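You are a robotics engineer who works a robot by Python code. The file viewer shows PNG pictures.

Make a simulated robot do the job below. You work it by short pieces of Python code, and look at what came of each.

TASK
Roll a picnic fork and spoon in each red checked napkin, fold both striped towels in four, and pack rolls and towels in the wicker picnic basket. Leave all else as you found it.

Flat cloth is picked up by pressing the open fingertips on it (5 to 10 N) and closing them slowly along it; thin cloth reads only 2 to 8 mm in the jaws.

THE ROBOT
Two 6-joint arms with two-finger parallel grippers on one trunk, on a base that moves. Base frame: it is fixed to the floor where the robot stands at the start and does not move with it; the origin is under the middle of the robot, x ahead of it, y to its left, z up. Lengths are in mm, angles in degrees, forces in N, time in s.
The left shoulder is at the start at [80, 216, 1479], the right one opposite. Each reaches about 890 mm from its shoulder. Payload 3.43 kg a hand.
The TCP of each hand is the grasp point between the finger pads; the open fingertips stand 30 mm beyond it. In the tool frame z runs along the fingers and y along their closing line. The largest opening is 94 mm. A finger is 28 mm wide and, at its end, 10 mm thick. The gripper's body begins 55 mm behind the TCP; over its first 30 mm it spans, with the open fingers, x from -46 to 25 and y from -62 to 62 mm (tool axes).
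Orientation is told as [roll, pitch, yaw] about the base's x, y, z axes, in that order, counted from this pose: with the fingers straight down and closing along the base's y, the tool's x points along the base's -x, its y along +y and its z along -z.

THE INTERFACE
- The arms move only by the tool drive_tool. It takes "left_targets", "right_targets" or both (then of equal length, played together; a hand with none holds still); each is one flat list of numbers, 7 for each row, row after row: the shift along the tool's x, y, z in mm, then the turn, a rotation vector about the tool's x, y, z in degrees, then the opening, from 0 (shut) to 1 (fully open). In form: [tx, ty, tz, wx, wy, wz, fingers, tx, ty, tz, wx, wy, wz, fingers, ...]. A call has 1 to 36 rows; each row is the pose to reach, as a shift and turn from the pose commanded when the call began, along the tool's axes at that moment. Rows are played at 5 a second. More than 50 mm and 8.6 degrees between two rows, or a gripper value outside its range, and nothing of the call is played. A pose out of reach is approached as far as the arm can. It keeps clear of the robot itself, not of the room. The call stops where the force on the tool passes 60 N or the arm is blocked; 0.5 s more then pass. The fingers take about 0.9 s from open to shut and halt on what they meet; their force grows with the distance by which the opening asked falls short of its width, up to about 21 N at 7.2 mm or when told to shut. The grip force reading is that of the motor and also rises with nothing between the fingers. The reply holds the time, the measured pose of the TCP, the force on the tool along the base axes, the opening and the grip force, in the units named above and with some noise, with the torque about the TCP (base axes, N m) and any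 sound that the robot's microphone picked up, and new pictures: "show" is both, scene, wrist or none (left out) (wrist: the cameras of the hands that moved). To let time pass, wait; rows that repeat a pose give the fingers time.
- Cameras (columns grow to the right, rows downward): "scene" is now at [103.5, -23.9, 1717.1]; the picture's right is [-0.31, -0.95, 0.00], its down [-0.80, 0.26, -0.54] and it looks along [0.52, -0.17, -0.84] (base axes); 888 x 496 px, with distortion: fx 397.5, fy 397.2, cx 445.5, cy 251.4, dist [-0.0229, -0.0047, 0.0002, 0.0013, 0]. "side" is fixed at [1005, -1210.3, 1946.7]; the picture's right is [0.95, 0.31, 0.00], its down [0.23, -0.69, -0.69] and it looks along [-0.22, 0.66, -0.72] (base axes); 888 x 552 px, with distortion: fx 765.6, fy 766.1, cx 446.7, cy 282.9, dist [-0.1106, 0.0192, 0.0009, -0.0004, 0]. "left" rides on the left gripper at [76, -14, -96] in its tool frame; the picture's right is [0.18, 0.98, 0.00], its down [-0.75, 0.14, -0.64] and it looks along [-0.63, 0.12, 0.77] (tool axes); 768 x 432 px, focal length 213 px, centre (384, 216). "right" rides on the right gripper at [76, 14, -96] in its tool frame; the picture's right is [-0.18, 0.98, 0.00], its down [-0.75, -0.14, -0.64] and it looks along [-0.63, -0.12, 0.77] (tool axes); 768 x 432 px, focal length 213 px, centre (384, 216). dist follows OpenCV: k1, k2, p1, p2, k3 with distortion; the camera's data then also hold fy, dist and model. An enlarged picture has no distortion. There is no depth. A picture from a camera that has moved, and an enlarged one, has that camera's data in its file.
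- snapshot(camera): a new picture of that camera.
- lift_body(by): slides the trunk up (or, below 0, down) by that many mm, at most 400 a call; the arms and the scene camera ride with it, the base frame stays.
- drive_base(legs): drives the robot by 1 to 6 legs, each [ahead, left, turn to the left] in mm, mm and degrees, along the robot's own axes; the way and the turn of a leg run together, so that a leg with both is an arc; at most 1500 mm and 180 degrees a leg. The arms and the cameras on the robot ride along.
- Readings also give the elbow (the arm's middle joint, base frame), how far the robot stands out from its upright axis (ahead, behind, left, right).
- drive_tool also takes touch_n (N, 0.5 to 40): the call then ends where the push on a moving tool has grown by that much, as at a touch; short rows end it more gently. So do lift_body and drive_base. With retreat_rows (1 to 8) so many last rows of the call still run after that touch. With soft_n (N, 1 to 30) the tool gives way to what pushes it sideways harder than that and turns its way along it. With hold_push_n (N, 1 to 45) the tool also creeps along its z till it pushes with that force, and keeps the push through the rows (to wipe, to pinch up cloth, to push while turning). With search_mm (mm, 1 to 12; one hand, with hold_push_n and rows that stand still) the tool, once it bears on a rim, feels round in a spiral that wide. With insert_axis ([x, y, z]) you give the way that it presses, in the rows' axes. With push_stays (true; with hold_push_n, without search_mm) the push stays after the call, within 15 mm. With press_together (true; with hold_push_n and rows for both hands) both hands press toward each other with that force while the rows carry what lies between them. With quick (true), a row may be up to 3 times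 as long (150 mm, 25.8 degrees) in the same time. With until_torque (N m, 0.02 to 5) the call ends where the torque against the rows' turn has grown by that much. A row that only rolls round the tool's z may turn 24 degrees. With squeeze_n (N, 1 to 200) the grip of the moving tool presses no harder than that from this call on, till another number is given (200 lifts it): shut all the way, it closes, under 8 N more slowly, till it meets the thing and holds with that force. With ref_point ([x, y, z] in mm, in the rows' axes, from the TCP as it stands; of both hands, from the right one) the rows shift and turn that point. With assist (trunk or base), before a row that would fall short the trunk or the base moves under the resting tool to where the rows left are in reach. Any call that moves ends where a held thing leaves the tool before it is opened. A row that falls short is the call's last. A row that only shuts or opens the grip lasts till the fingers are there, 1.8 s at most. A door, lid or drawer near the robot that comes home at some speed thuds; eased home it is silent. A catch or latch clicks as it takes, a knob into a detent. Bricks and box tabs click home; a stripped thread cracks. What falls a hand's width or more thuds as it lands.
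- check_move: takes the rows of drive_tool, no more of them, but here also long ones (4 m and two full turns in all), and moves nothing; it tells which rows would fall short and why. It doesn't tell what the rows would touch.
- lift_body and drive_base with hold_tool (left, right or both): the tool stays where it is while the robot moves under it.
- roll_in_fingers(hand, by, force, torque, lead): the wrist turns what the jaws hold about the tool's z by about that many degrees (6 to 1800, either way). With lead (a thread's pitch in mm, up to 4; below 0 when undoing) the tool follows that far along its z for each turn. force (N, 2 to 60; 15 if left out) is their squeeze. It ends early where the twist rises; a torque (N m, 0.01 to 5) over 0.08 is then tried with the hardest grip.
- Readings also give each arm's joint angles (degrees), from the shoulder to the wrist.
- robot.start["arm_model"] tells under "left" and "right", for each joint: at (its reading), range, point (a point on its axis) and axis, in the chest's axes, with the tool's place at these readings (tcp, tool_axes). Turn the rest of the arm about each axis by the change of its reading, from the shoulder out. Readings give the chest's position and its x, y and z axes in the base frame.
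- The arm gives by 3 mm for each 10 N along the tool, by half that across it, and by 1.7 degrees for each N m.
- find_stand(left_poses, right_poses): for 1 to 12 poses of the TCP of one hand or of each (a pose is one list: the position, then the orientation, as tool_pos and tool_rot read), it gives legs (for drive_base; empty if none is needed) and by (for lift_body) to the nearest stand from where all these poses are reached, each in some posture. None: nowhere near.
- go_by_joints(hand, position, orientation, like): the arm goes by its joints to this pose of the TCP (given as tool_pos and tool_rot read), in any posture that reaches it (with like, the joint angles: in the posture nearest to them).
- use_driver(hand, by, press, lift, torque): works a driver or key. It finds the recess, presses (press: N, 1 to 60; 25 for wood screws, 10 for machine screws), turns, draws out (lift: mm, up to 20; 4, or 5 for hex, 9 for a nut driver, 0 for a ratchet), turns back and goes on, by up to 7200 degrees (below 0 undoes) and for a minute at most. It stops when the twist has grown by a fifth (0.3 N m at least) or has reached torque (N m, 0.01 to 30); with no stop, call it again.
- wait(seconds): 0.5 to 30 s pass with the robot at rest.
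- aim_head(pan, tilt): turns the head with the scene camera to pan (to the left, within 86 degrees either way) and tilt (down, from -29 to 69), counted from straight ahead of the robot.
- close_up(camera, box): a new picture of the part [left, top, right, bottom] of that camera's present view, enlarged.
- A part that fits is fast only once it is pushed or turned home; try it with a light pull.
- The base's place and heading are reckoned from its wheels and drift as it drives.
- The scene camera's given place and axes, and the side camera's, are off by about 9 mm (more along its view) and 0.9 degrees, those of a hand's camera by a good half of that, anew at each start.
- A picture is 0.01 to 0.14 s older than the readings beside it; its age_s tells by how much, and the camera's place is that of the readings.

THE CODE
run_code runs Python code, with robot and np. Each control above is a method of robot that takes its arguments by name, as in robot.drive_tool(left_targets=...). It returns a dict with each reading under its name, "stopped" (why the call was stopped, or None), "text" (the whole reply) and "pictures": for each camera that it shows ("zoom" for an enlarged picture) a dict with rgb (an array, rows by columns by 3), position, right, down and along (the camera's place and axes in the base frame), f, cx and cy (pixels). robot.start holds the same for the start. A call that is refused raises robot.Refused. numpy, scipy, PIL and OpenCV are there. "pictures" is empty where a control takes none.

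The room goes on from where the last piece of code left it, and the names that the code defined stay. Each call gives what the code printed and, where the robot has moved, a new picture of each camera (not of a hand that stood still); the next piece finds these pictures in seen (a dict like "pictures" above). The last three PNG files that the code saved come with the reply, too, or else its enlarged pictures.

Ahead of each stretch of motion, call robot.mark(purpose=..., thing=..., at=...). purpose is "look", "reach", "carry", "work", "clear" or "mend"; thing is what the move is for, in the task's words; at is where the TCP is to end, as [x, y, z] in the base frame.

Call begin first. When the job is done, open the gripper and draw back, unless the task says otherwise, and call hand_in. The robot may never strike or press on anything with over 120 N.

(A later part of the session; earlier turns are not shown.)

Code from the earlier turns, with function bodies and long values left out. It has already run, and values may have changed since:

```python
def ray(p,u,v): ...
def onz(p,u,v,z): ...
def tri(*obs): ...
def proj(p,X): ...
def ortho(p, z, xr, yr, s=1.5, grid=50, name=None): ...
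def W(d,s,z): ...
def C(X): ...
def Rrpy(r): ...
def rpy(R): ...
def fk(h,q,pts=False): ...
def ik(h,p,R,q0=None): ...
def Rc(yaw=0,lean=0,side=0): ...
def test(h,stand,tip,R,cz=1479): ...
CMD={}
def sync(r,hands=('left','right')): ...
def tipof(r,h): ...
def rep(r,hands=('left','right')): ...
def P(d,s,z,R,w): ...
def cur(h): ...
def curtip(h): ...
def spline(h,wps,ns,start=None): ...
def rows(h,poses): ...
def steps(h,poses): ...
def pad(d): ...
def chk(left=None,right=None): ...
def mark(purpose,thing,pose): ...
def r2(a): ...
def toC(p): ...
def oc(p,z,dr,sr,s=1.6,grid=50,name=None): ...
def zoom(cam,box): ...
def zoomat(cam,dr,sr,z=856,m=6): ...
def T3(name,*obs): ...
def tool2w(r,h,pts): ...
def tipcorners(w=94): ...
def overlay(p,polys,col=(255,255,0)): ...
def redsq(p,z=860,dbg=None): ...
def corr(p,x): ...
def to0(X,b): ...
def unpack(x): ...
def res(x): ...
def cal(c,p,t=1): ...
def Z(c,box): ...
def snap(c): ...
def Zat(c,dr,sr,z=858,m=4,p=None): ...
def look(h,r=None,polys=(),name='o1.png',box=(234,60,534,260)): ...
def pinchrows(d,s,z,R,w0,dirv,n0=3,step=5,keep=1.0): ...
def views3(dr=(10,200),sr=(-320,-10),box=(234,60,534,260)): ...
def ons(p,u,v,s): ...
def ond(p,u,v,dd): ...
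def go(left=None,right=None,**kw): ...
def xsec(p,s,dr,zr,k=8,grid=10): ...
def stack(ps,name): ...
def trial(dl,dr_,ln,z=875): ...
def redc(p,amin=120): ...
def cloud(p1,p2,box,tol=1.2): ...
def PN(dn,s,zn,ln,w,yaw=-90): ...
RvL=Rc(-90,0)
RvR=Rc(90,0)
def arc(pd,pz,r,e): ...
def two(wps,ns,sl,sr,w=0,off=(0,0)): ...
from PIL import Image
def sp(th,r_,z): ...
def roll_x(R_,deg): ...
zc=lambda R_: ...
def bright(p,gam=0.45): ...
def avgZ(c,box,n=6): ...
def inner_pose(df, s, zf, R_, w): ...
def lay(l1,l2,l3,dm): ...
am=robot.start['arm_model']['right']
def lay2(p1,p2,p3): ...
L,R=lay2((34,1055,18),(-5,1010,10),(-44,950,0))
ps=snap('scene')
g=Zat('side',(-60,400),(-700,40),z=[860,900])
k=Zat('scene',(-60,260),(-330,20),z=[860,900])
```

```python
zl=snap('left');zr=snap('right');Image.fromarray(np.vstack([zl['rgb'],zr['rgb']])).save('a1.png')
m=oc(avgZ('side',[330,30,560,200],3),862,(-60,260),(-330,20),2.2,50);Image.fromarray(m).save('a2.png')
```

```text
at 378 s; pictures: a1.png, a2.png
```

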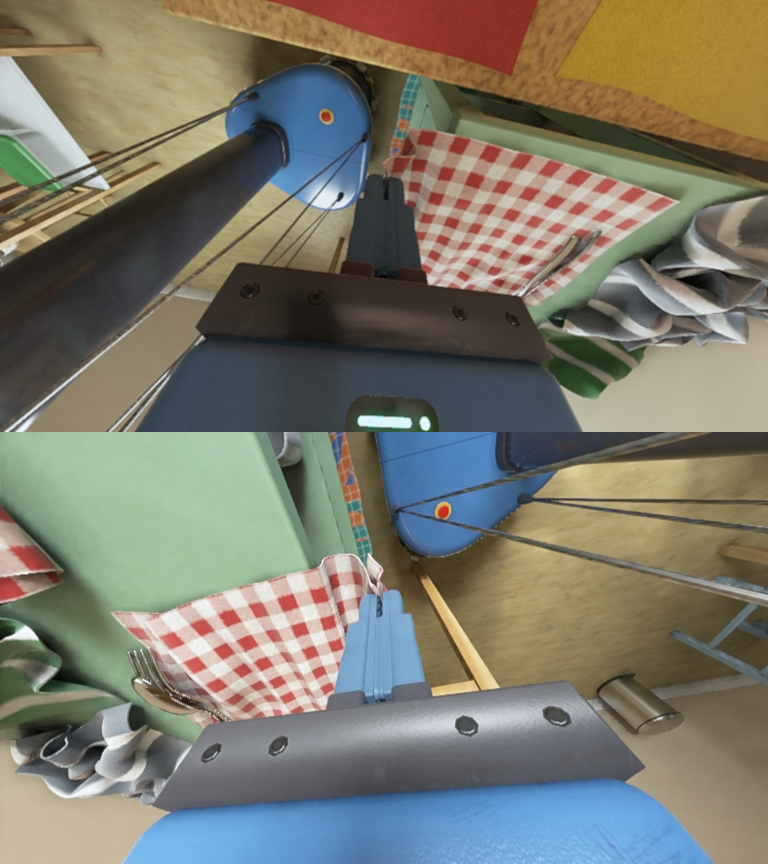

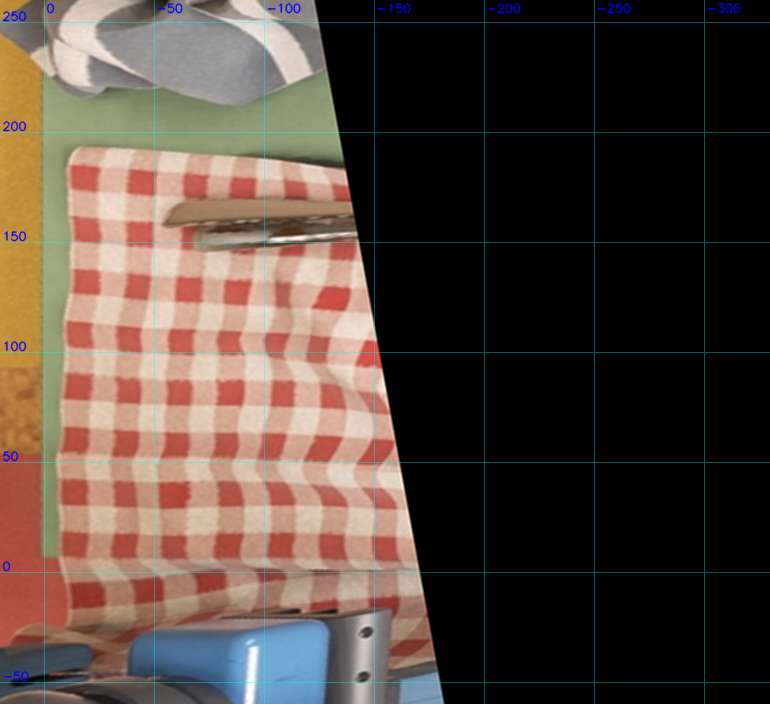

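```python
L=spline('left',[P(10,-42.5,882,Rc(-90,-2),0),P(55,-42.5,874,Rc(-90,0),0)],[3,4])
R=spline('right',[P(10,-262.5,882,Rc(90,-2),0),P(55,-262.5,874,Rc(90,0),0)],[3,4])
chk(L,R)
mark('mend','red checked napkin 1: lay outer edge back on the cart',L[-1])
r=go(L,R)
zl,zr,g,k=views3((-40,220),(-320,0),(184,40,584,280))
```

```text
{'left': (7, (np.float64(16.1), np.float64(0.7))), 'right': (7, (np.float64(17.8), np.float64(0.7)))} every row is in reach
t 380.3 stopped None
  left tip [ 54.9 -43.2 874.9] rot [-0.4, -0.2, -82.2] F [0.1, -0.5, -1.5] w 2.2 g 20.9 q [15.8, -4.3, 0.0, 100.1, 0.1, -96.2, -106.3]
  right tip [  54.8 -262.6  874.4] rot [0.2, 0.3, 97.9] F [0.0, -1.3, -1.8] w 1.7 g 21.0 q [-43.8, 12.9, 0.0, 79.4, -0.1, -92.6, -45.8]
at 380 s; pictures: scene, right, left, side, o1.png, o2.png, o3.png
```

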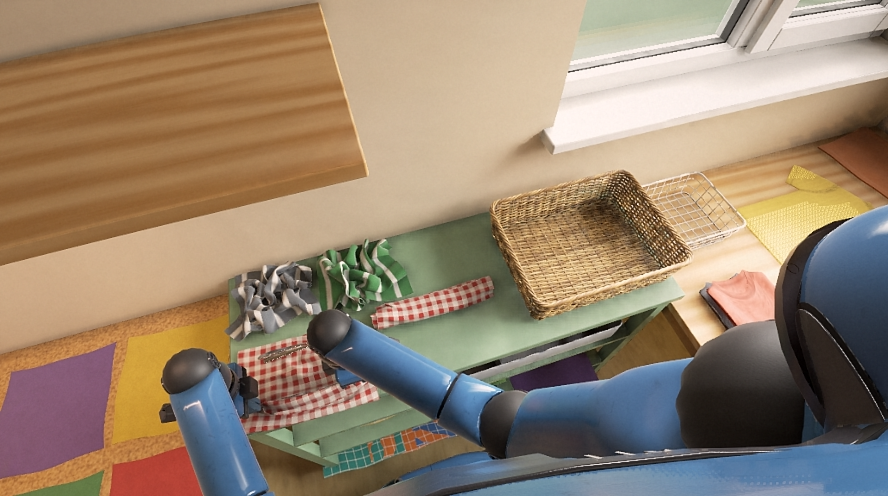

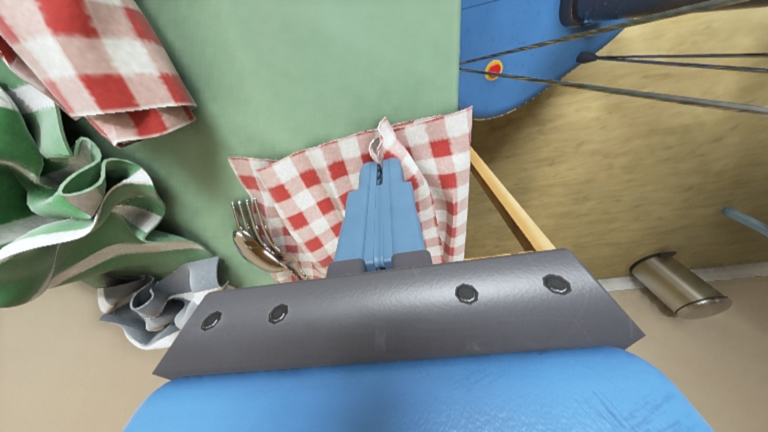

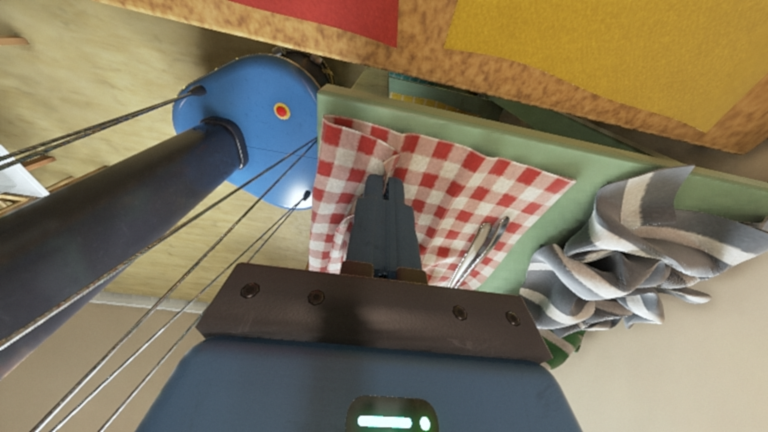

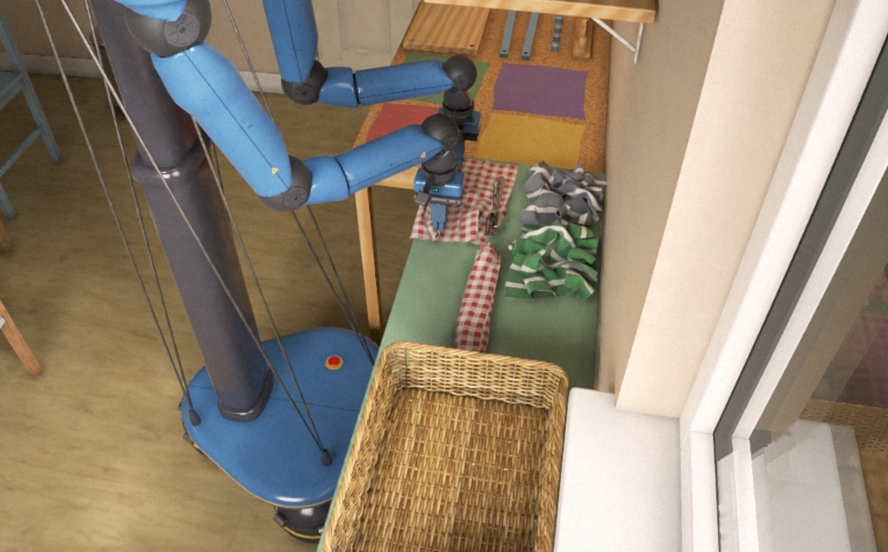

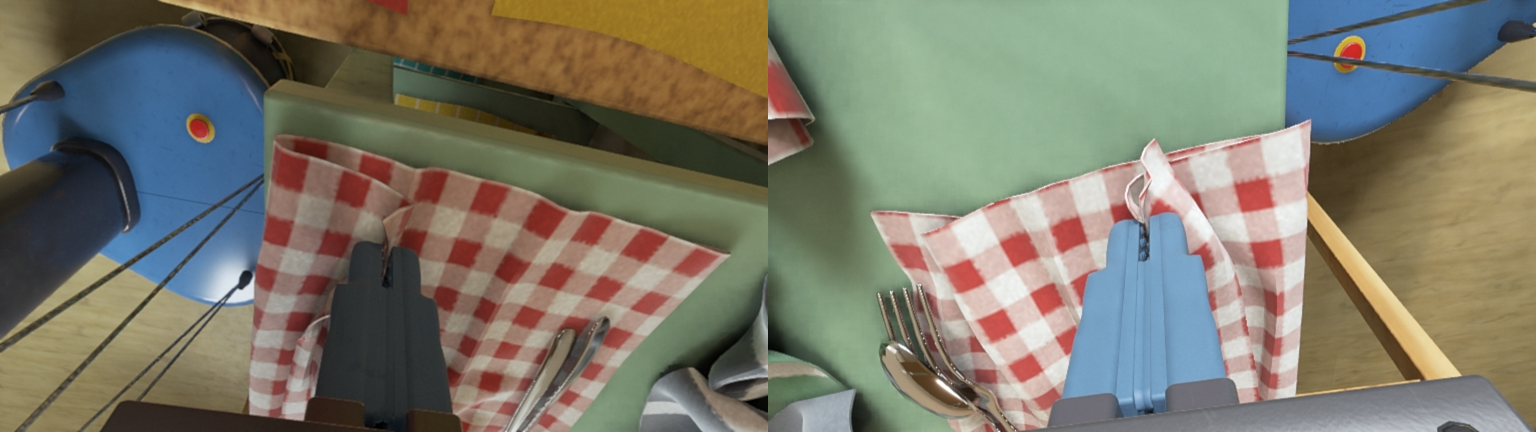

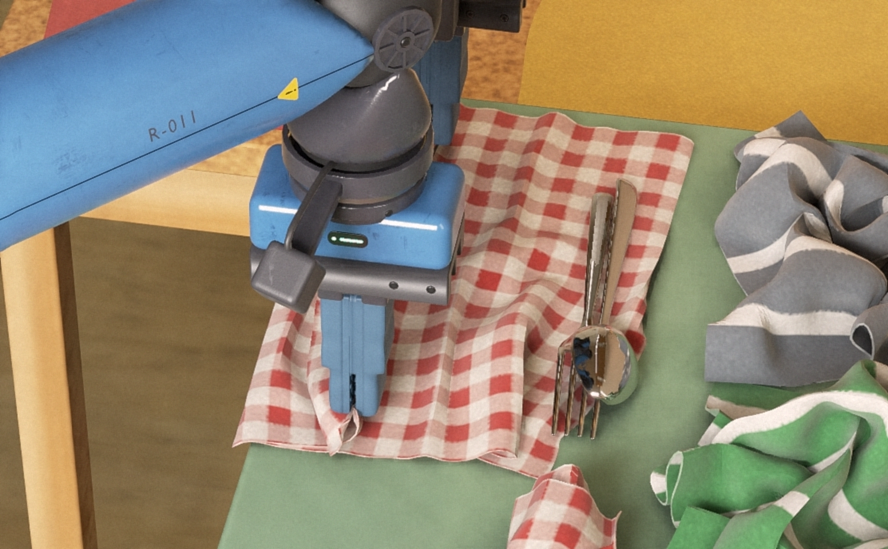

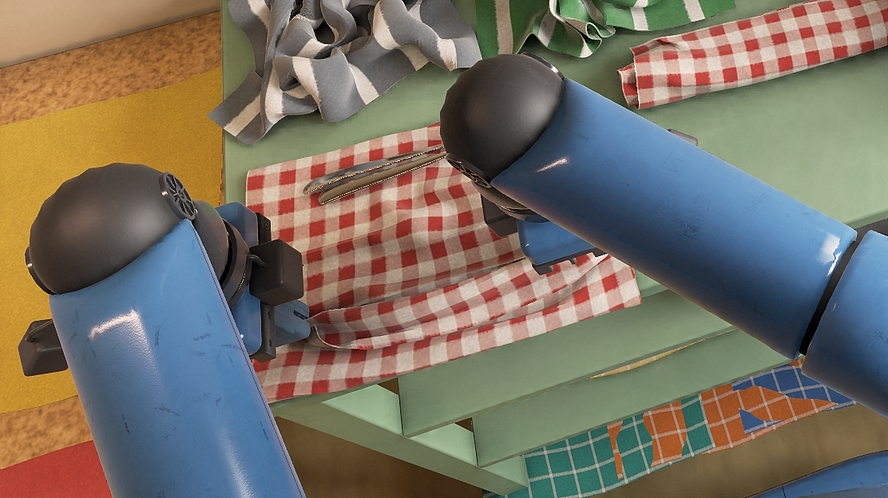

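```python
g=Zat('side',(130,210),(-300,-40),z=[860,890]);g=avgZ('side',g.get('box',[455,160,545,255]),4) if False else g
Image.fromarray(g['rgb']).save('a1.png')
zl=Z('left',(420,190,560,310));Image.fromarray(zl['rgb']).save('a2.png')
zr=Z('right',(200,140,360,300));Image.fromarray(zr['rgb']).save('a3.png')
print(g['rgb'].shape,zl['rgb'].shape,zr['rgb'].shape)
```

```text
(549, 888, 3) (432, 768, 3) (432, 768, 3)
at 380 s; pictures: a1.png, a2.png, a3.png
```

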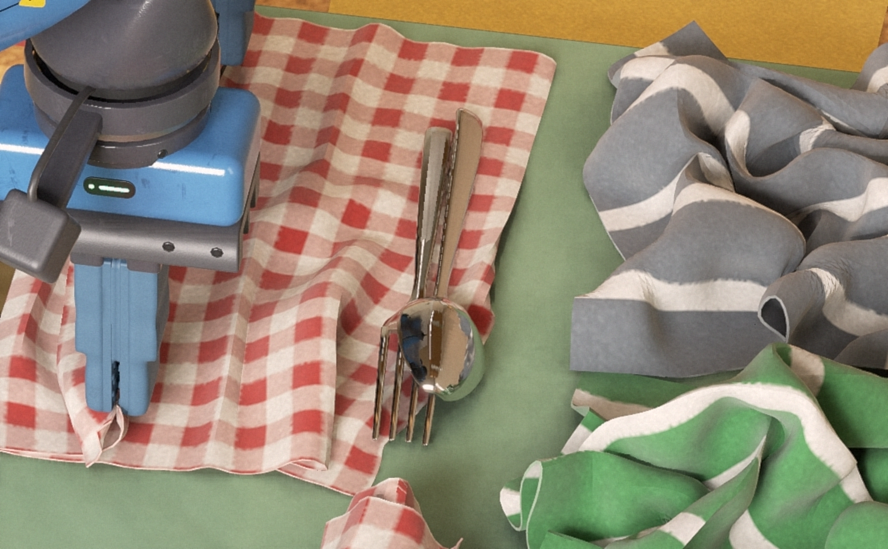

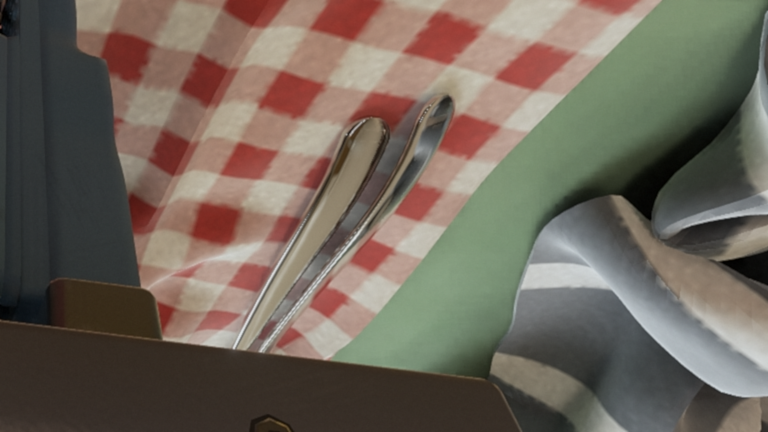

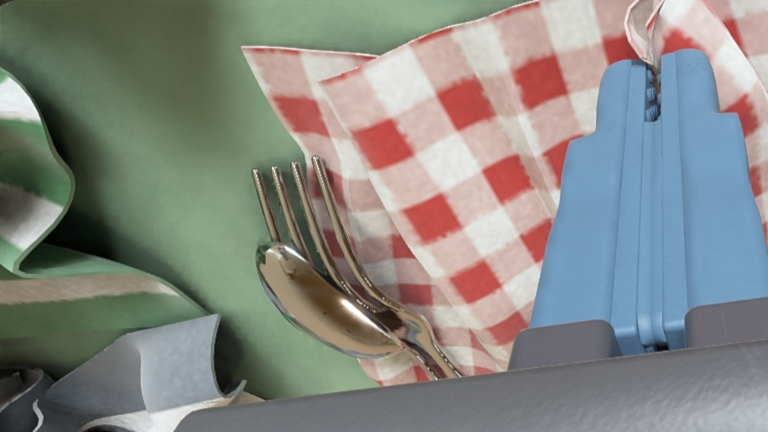

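```python
T3('spoon handle end',(g,465,112),(zl,445,95))
T3('fork handle end',(g,438,128),(zl,372,118))
T3('tine near',(g,376,437),(zr,316,158))
T3('tine far',(g,426,443),(zr,255,171))
T3('bowl tip',(g,440,400),(zr,262,248))
T3('corner R',(g,370,498),(zr,242,46))
T3('pleat tip',(g,328,468),(zr,320,82))
print('cornerL',C(onz(g,555,60,862)))
for nm,u,v in [('spoon neck',441,297),('fork neck',419,290),('spoon mid',452,230),('fork mid',425,230)]:
    print(nm,[C(onz(g,u,v,z)).round() for z in (865,875,885)])
for nm,u,v in [('spoon neck',266,348),('fork neck',243,345),('spoon mid',340,256),('fork mid',295,255)]:
    print(nm,[C(onz(zl,u,v,z)).round() for z in (865,875,885)])
for nm,u,v in [('spoon neck',436,375),('fork neck',453,372)]:
    print(nm,[C(onz(zr,u,v,z)).round() for z in (865,875,885)])
```

```text
spoon handle end [161.1 -54.4 861.1] [1.0, 1.0]
fork handle end [150.6 -65.7 859.4] [0.1, 0.1]
tine near [ 153.  -258.5  860.9] [0.7, 0.7]
tine far [ 172.3 -257.7  860.5] [0.9, 0.9]
bowl tip [ 175.4 -240.9  870.9] [2.9, 2.9]
corner R [ 155.2 -289.9  857.7] [0.2, 0.2]
pleat tip [ 137.9 -279.9  862.1] [1.1, 1.1]
cornerL [193.3 -14.7 862. ]
spoon neck [array([ 167., -178.,  865.]), array([ 168., -190.,  875.]), array([ 169., -202.,  885.])]
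fork neck [array([ 158., -176.,  865.]), array([ 159., -187.,  875.]), array([ 160., -199.,  885.])]
spoon mid [array([ 166., -137.,  865.]), array([ 167., -149.,  875.]), array([ 168., -161.,  885.])]
fork mid [array([ 155., -139.,  865.]), array([ 156., -151.,  875.]), array([ 157., -163.,  885.])]
spoon neck [array([ 162., -157.,  865.]), array([ 153., -142.,  875.]), array([ 144., -128.,  885.])]
fork neck [array([ 154., -157.,  865.]), array([ 146., -142.,  875.]), array([ 137., -128.,  885.])]
spoon mid [array([ 163., -110.,  865.]), array([154., -99., 875.]), array([145., -88., 885.])]
fork mid [array([ 151., -112.,  865.]), array([ 143., -101.,  875.]), array([134., -90., 885.])]
spoon neck [array([ 162., -161.,  865.]), array([ 153., -174.,  875.]), array([ 143., -188.,  885.])]
fork neck [array([ 155., -162.,  865.]), array([ 146., -175.,  875.]), array([ 137., -188.,  885.])]
at 380 s; pictures: none, as the robot has not moved
```

```python
L=[P(55,-42.5,874,RvL,16)]+spline('left',[P(57,-44,898,RvL,18),P(120,-115,908,RvL,24),P(159,-158,886,RvL,26)],[2,3,3],start=P(55,-42.5,874,RvL,16))
R=[P(55,-262.5,874,RvR,16)]+spline('right',[P(57,-264,898,RvR,16),P(112,-274,908,Rc(90,-3),16),P(150,-278,892,Rc(90,-5),16)],[2,3,3],start=P(55,-262.5,874,RvR,16))
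chk(L,R)
mark('reach','fork and spoon on napkin 1',L[-1])
r=go(L,R)
zl,zr,g,k=views3((-10,220),(-320,0),(264,110,504,260))
```

```text
{'left': (9, (np.float64(40.0), np.float64(0.0))), 'right': (9, (np.float64(23.9), np.float64(1.0)))} every row is in reach
t 383.4 stopped None
  left tip [ 158.7 -158.4  887. ] rot [-0.5, 0.2, -82.1] F [1.3, -0.4, -0.6] w 26.7 g 0.1 q [-3.8, 10.4, 0.0, 85.0, -0.1, -95.9, -86.6]
  right tip [ 149.6 -278.2  893.2] rot [5.1, 0.4, 98.0] F [-0.2, 0.0, -1.5] w 15.7 g 0.0 q [-33.7, 27.4, 0.0, 60.8, 2.6, -92.7, -56.0]
at 383 s; pictures: scene, right, left, side, o1.png, o2.png, o3.png
```

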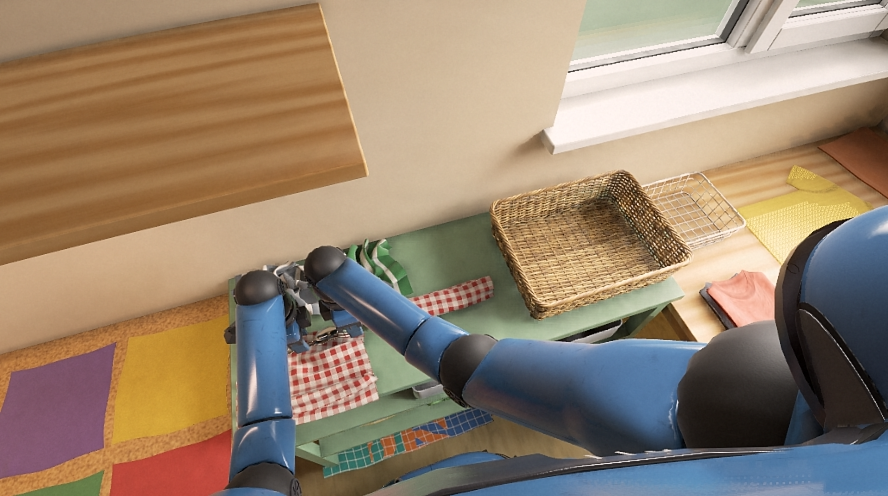

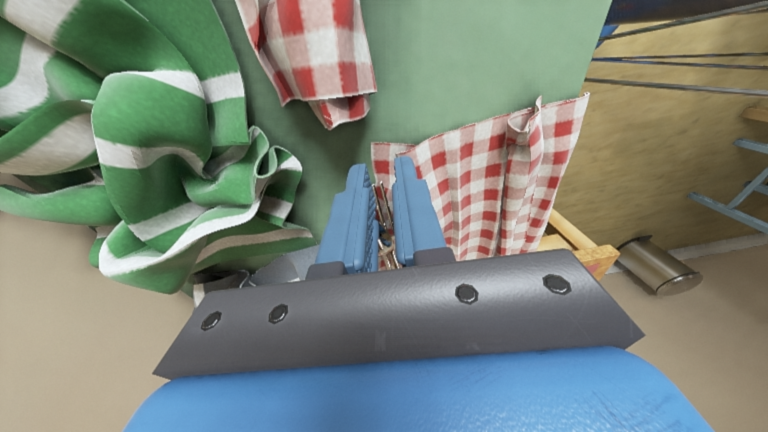

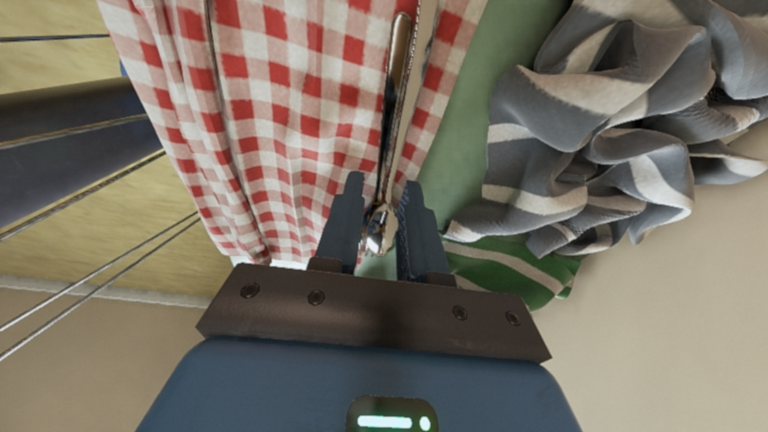

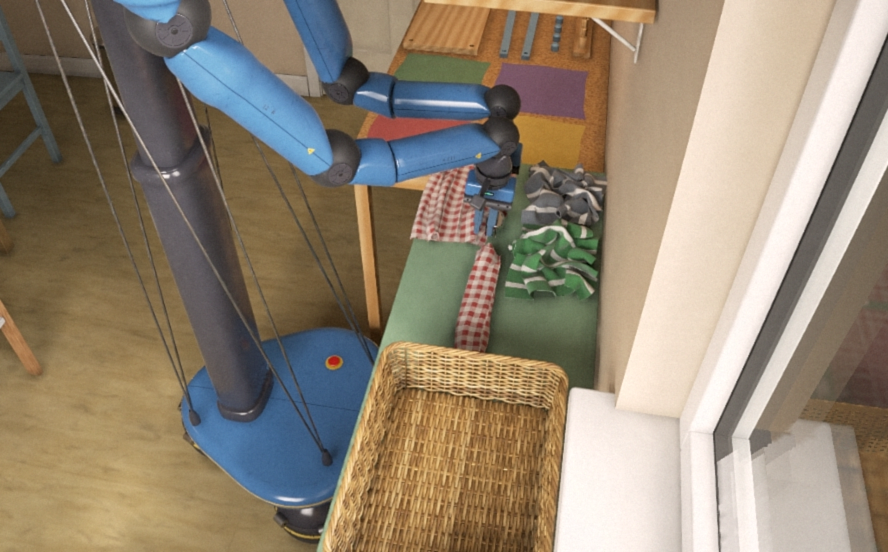

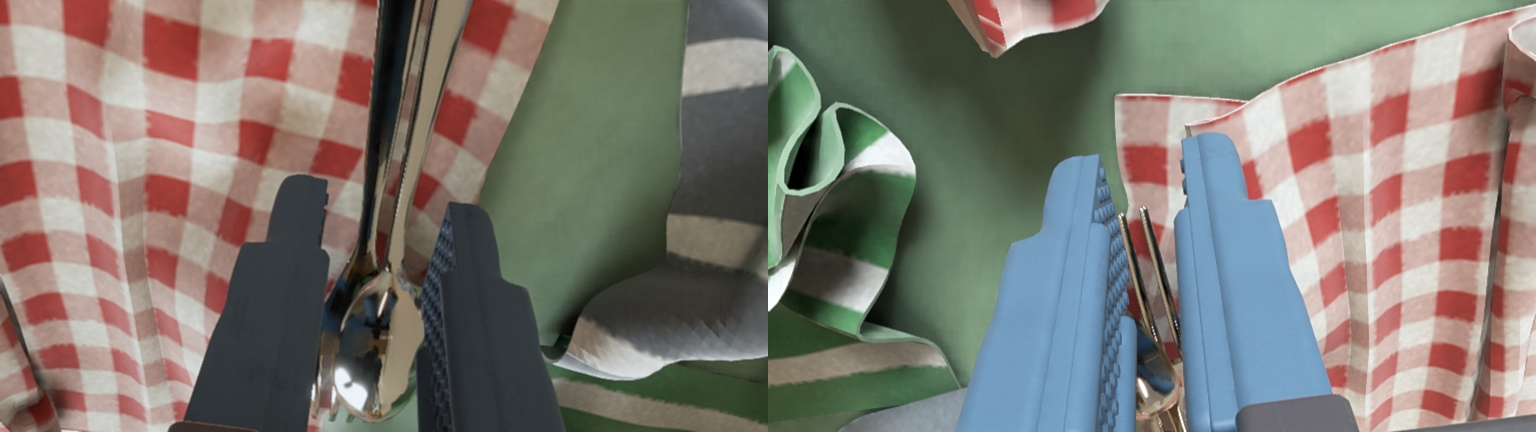

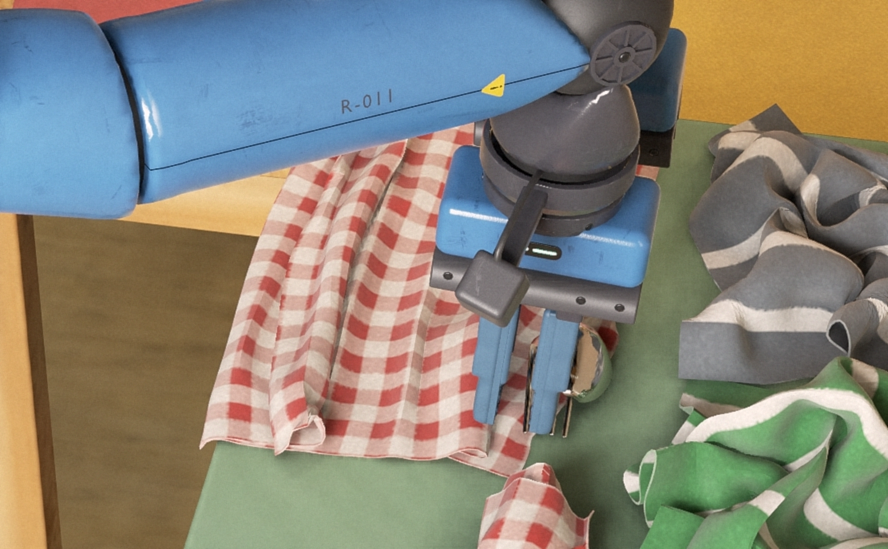

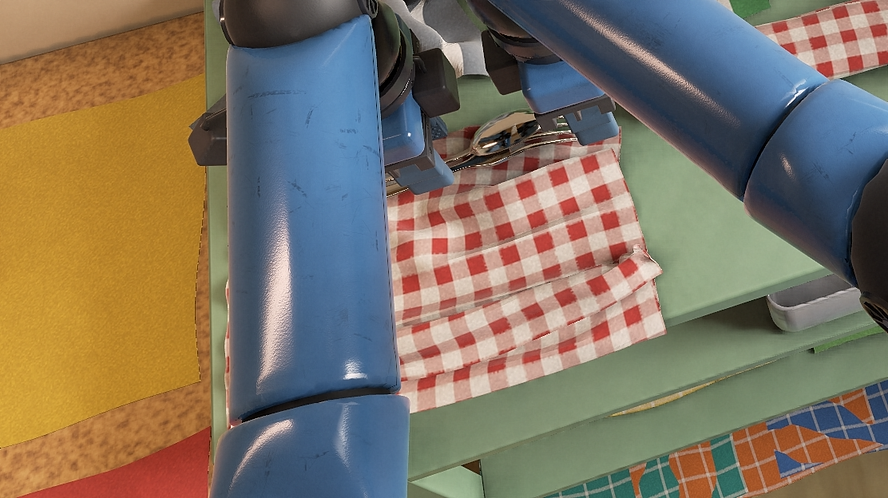

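```python
for nm,u,v in [('spoon',398,255),('fork',368,250),('spoon',404,200),('fork',372,200),('spoon',418,120),('fork',381,120)]:
    print(nm,[C(onz(zl,u,v,z)).round(1) for z in (862,866,870)])
for nm,u,v in [('corner',1115-768,95),('edge',1122-768,200),('pleat',1185-768,125)]:
    print(nm,[C(onz(zr,u,v,z)).round(1) for z in (861,864)])
print(C(onz(zl,485,185,861)),C(onz(zl,555,5,861)))
```

```text
spoon [array([ 167. , -179.3,  862. ]), array([ 166.4, -176.5,  866. ]), array([ 165.9, -173.8,  870. ])]
fork [array([ 158. , -179.3,  862. ]), array([ 157.6, -176.6,  866. ]), array([ 157.3, -173.9,  870. ])]
spoon [array([ 164.8, -160.8,  862. ]), array([ 164.3, -158.5,  866. ]), array([ 163.8, -156.3,  870. ])]
fork [array([ 156.1, -162.6,  862. ]), array([ 155.8, -160.3,  866. ]), array([ 155.5, -158. ,  870. ])]
spoon [array([ 163.4, -137.5,  862. ]), array([ 162.9, -135.9,  866. ]), array([ 162.4, -134.3,  870. ])]
fork [array([ 154.2, -139.4,  862. ]), array([ 154. , -137.7,  866. ]), array([ 153.7, -136.1,  870. ])]
corner [array([ 153.9, -291. ,  861. ]), array([ 153.8, -292.1,  864. ])]
edge [array([ 158.5, -262.3,  861. ]), array([ 158.3, -264. ,  864. ])]
pleat [array([ 138.1, -279.6,  861. ]), array([ 138.3, -280.9,  864. ])]
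[ 185.7 -152.3  861. ] [ 187.8 -105.4  861. ]
at 383 s; pictures: none, as the robot has not moved
```

```python
Rg=Rc(-87,0)
L=spline('left',[P(159.6,-155,862.2,Rg,24)],[3])+[P(159.6,-155,862.2,Rg,24)]
mark('reach','fork and spoon on napkin 1',L[-1])
r=go(L)
r=go([P(159.6,-155,862.2,Rg,0)],squeeze_n=9)
zl=Z('left',(304,110,464,260));Image.fromarray(zl['rgb']).save('o1.png')
k=Zat('scene',(120,200),(-290,-40),z=[860,890]);Image.fromarray(k['rgb']).save('o3.png')
```

```text
t 384.7 stopped None
  left tip [ 159.3 -155.9  863. ] rot [-0.3, 0.0, -79.0] F [-0.4, -0.2, 0.4] w 23.7 g 0.1 q [-3.3, 10.5, 0.0, 80.5, 0.0, -91.3, -84.0]
t 386.2 stopped None
  left tip [ 159.7 -155.3  862.6] rot [-0.3, 0.0, -79.1] F [-0.9, -0.7, -0.2] w 7.3 g 14.2 q [-3.2, 10.6, 0.0, 80.3, 0.1, -91.2, -84.1]
at 386 s; pictures: scene, left, side, o1.png, o3.png
```

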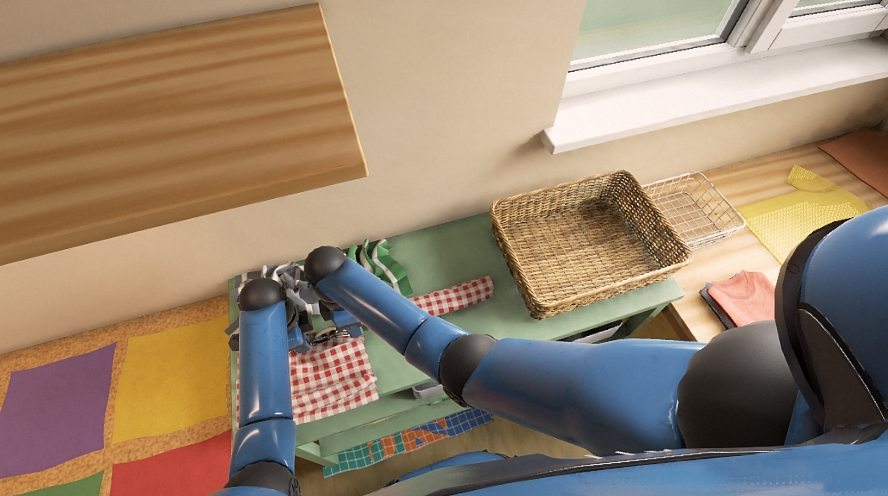

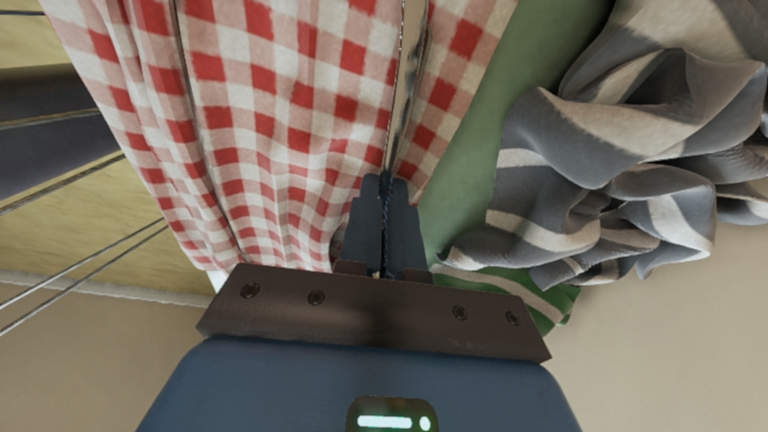

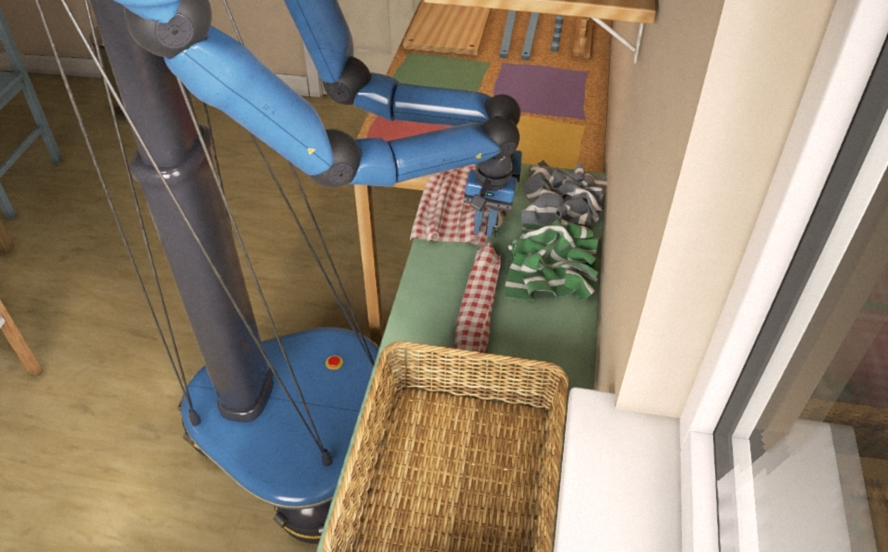

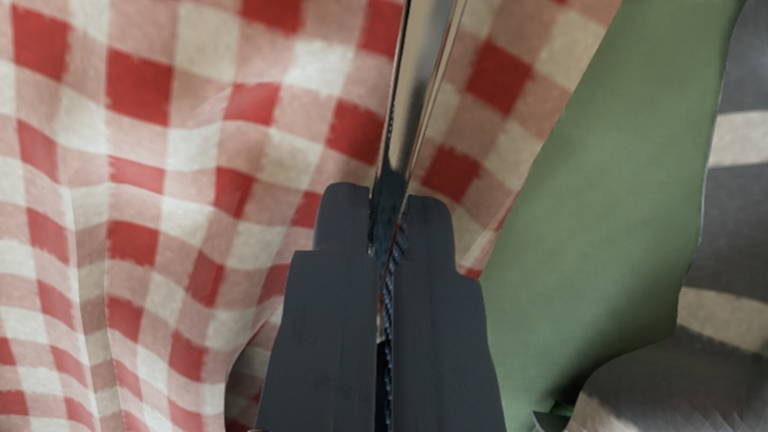

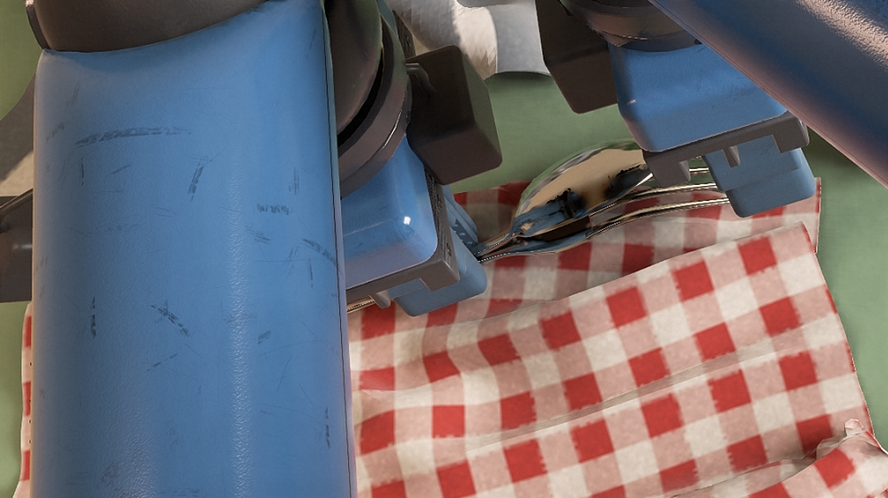

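```python
L=spline('left',[P(159,-153,876,Rg,0),P(148,-151,884,Rg,0)],[3,2])
mark('carry','fork and spoon to the middle of napkin 1',P(112,-151,866,Rg,0))
r=go(L)
zl=Z('left',(284,0,484,260));zr=Z('right',(304,120,504,280));Image.fromarray(np.hstack([zl['rgb'],zr['rgb']])).save('o1.png')
k=Zat('scene',(120,200),(-290,-40),z=[860,890]);Image.fromarray(k['rgb']).save('o3.png')
```

```text
t 387.6 stopped None
  left tip [ 147.3 -151.6  884.6] rot [-0.3, 0.0, -79.0] F [-0.2, -0.6, -1.2] w 7.3 g 14.0 q [-2.8, 8.4, 0.0, 87.2, 0.0, -95.9, -84.4]
at 388 s; pictures: scene, left, side, o1.png, o3.png
```

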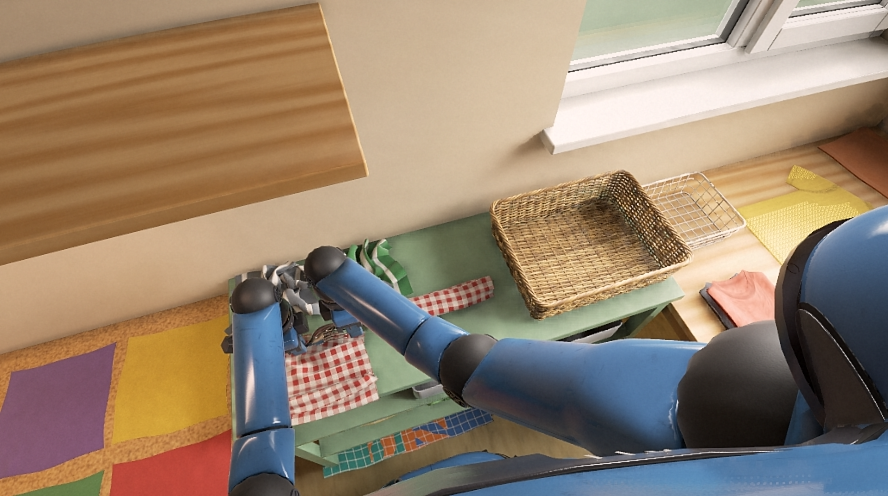

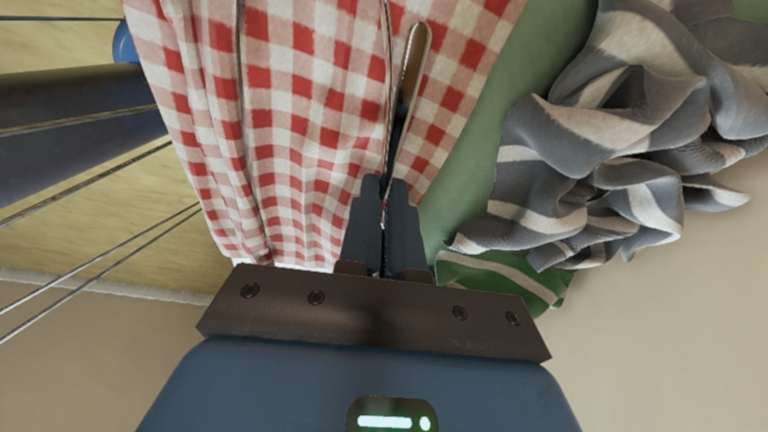

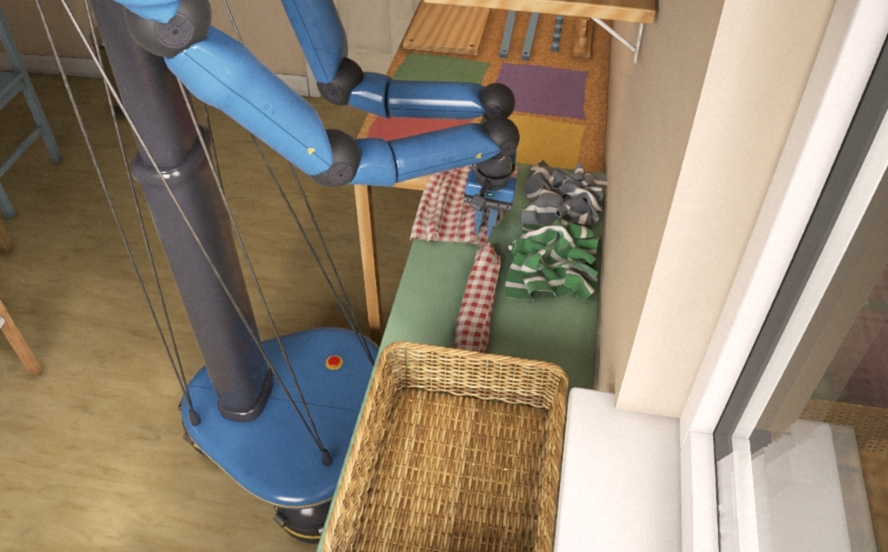

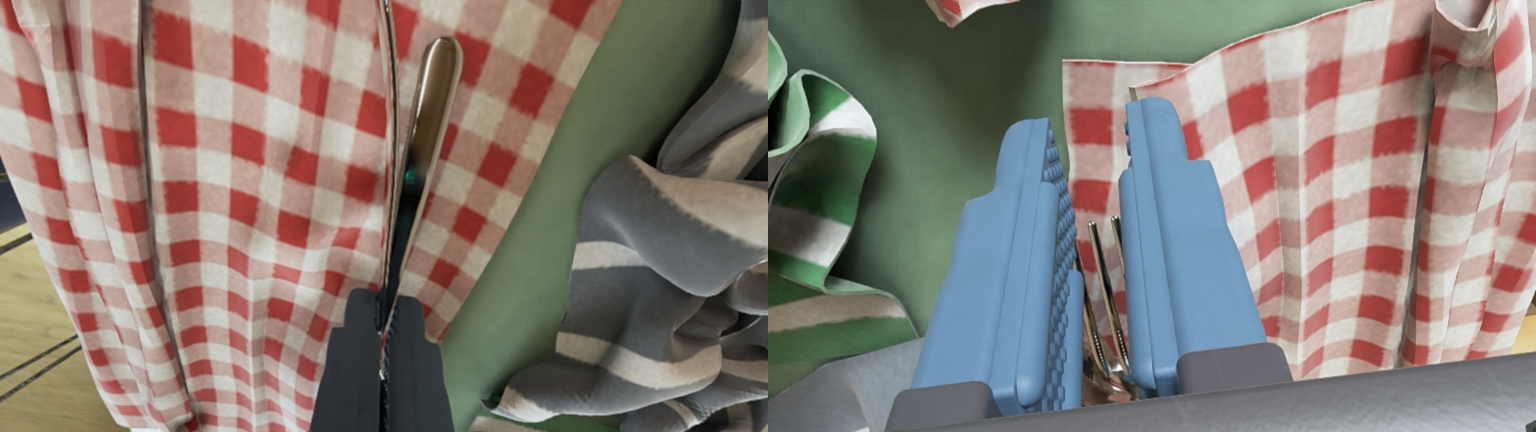

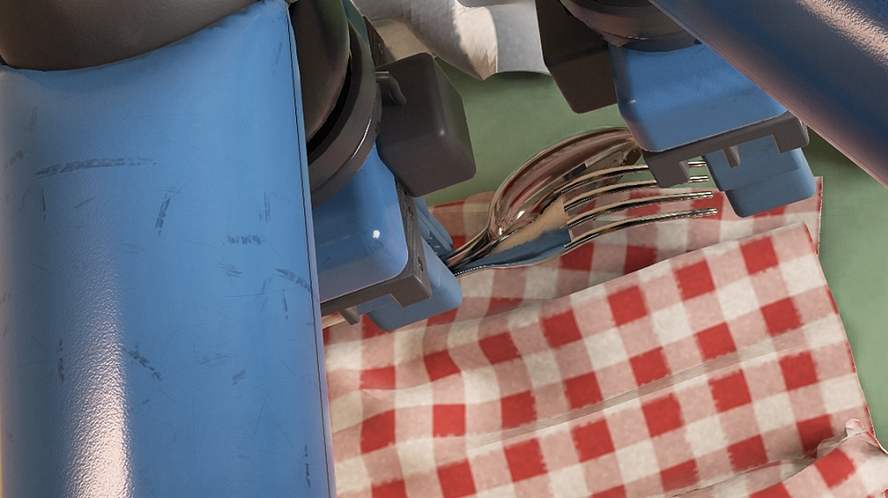

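```python
T3('tine near',(k,716,211),(zr,1115-768,217))
T3('tine 2',(k,712,195),(zr,1093-768,223))
print('fork end',[C(onz(zl,442,38,z)).round(1) for z in (862,870,880,885)])
print('fork neck',[C(onz(zl,394,285,z)).round(1) for z in (862,870,880,885)])
zl2=Z('left',(344,150,424,250));Image.fromarray(bright(zl2,0.6)).save('o1.png')
g=Zat('side',(130,200),(-290,-140),z=[860,900]);Image.fromarray(g['rgb']).save('o2.png')
k2=Zat('scene',(135,175),(-270,-130),z=[860,890]);Image.fromarray(k2['rgb']).save('o3.png')
```

```text
tine near [ 146.  -253.9  877. ] [3.9, 3.9]
tine 2 [ 152.3 -253.8  877.7] [3.9, 3.9]
fork end [array([143.1, -60.7, 862. ]), array([142.3, -61.2, 870. ]), array([141.4, -61.9, 880. ]), array([141. , -62.3, 885. ])]
fork neck [array([ 150.9, -145.9,  862. ]), array([ 149.8, -141.9,  870. ]), array([ 148.3, -136.8,  880. ]), array([ 147.6, -134.2,  885. ])]
at 388 s; pictures: o1.png, o2.png, o3.png
```

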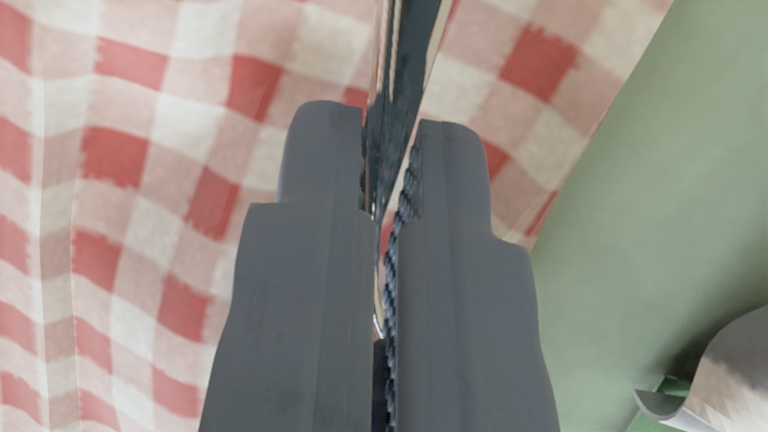

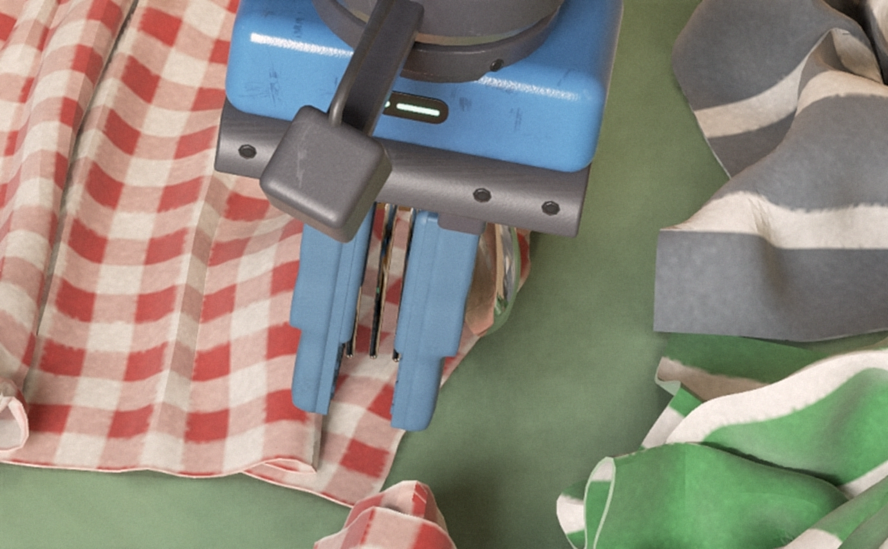

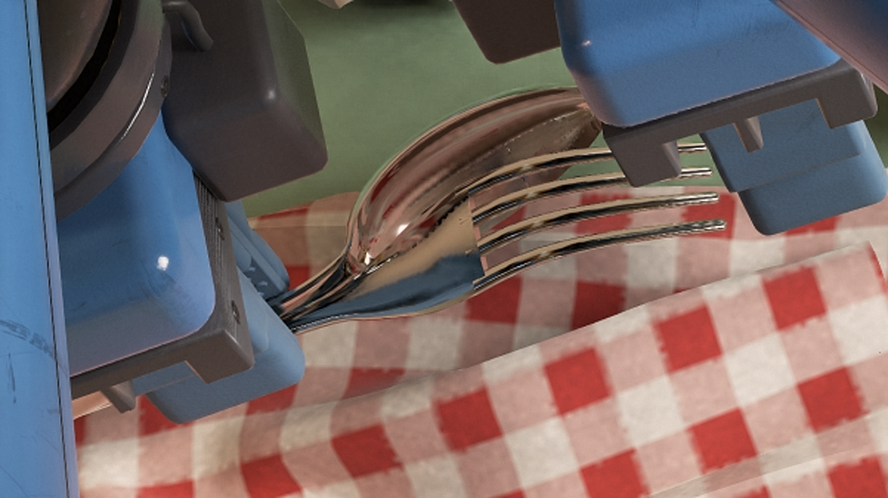

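```python
Rg2=Rc(-89,0);Rs=Rc(90,-2.5)
L=spline('left',[P(113,-150,885,Rg2,0)],[5])
R=spline('right',[P(152,-277,886,Rs,15),P(153.3,-275.5,864,Rs,15)],[2,3])
mark('reach','red checked napkin 1: inner right corner',R[-1])
r=go(L,R)
Rp=pinchrows(153.3,-275.5,863.5,Rs,15,(-1,0),n0=4,step=4)
r=go(None,Rp,hold_push_n=6,squeeze_n=200)
zl=Z('left',(284,0,484,260));zr=Z('right',(304,110,464,230));Image.fromarray(np.hstack([zl['rgb'],zr['rgb']])).save('o1.png')
k=Zat('scene',(90,200),(-300,-40),z=[860,890]);Image.fromarray(k['rgb']).save('o3.png')
```

```text
t 389.1 stopped None
  left tip [ 112.1 -150.6  886.3] rot [-0.4, -0.1, -81.1] F [0.5, -1.5, -2.5] w 7.3 g 14.0 q [-2.8, 2.8, 0.0, 94.4, 0.2, -97.5, -86.5]
  right tip [ 153.  -275.6  864.7] rot [2.7, 0.2, 97.9] F [0.3, 0.3, -0.1] w 15.7 g 0.0 q [-34.2, 27.6, 0.0, 55.5, 1.4, -85.3, -55.6]
t 391.2 stopped None
  right tip [ 149.4 -274.9  861.7] rot [2.2, 0.0, 97.9] F [1.8, 0.7, 4.4] w 1.7 g 20.8 q [-34.6, 26.8, 0.0, 56.2, 1.3, -84.8, -55.2]
at 391 s; pictures: scene, right, left, side, o1.png, o3.png
```

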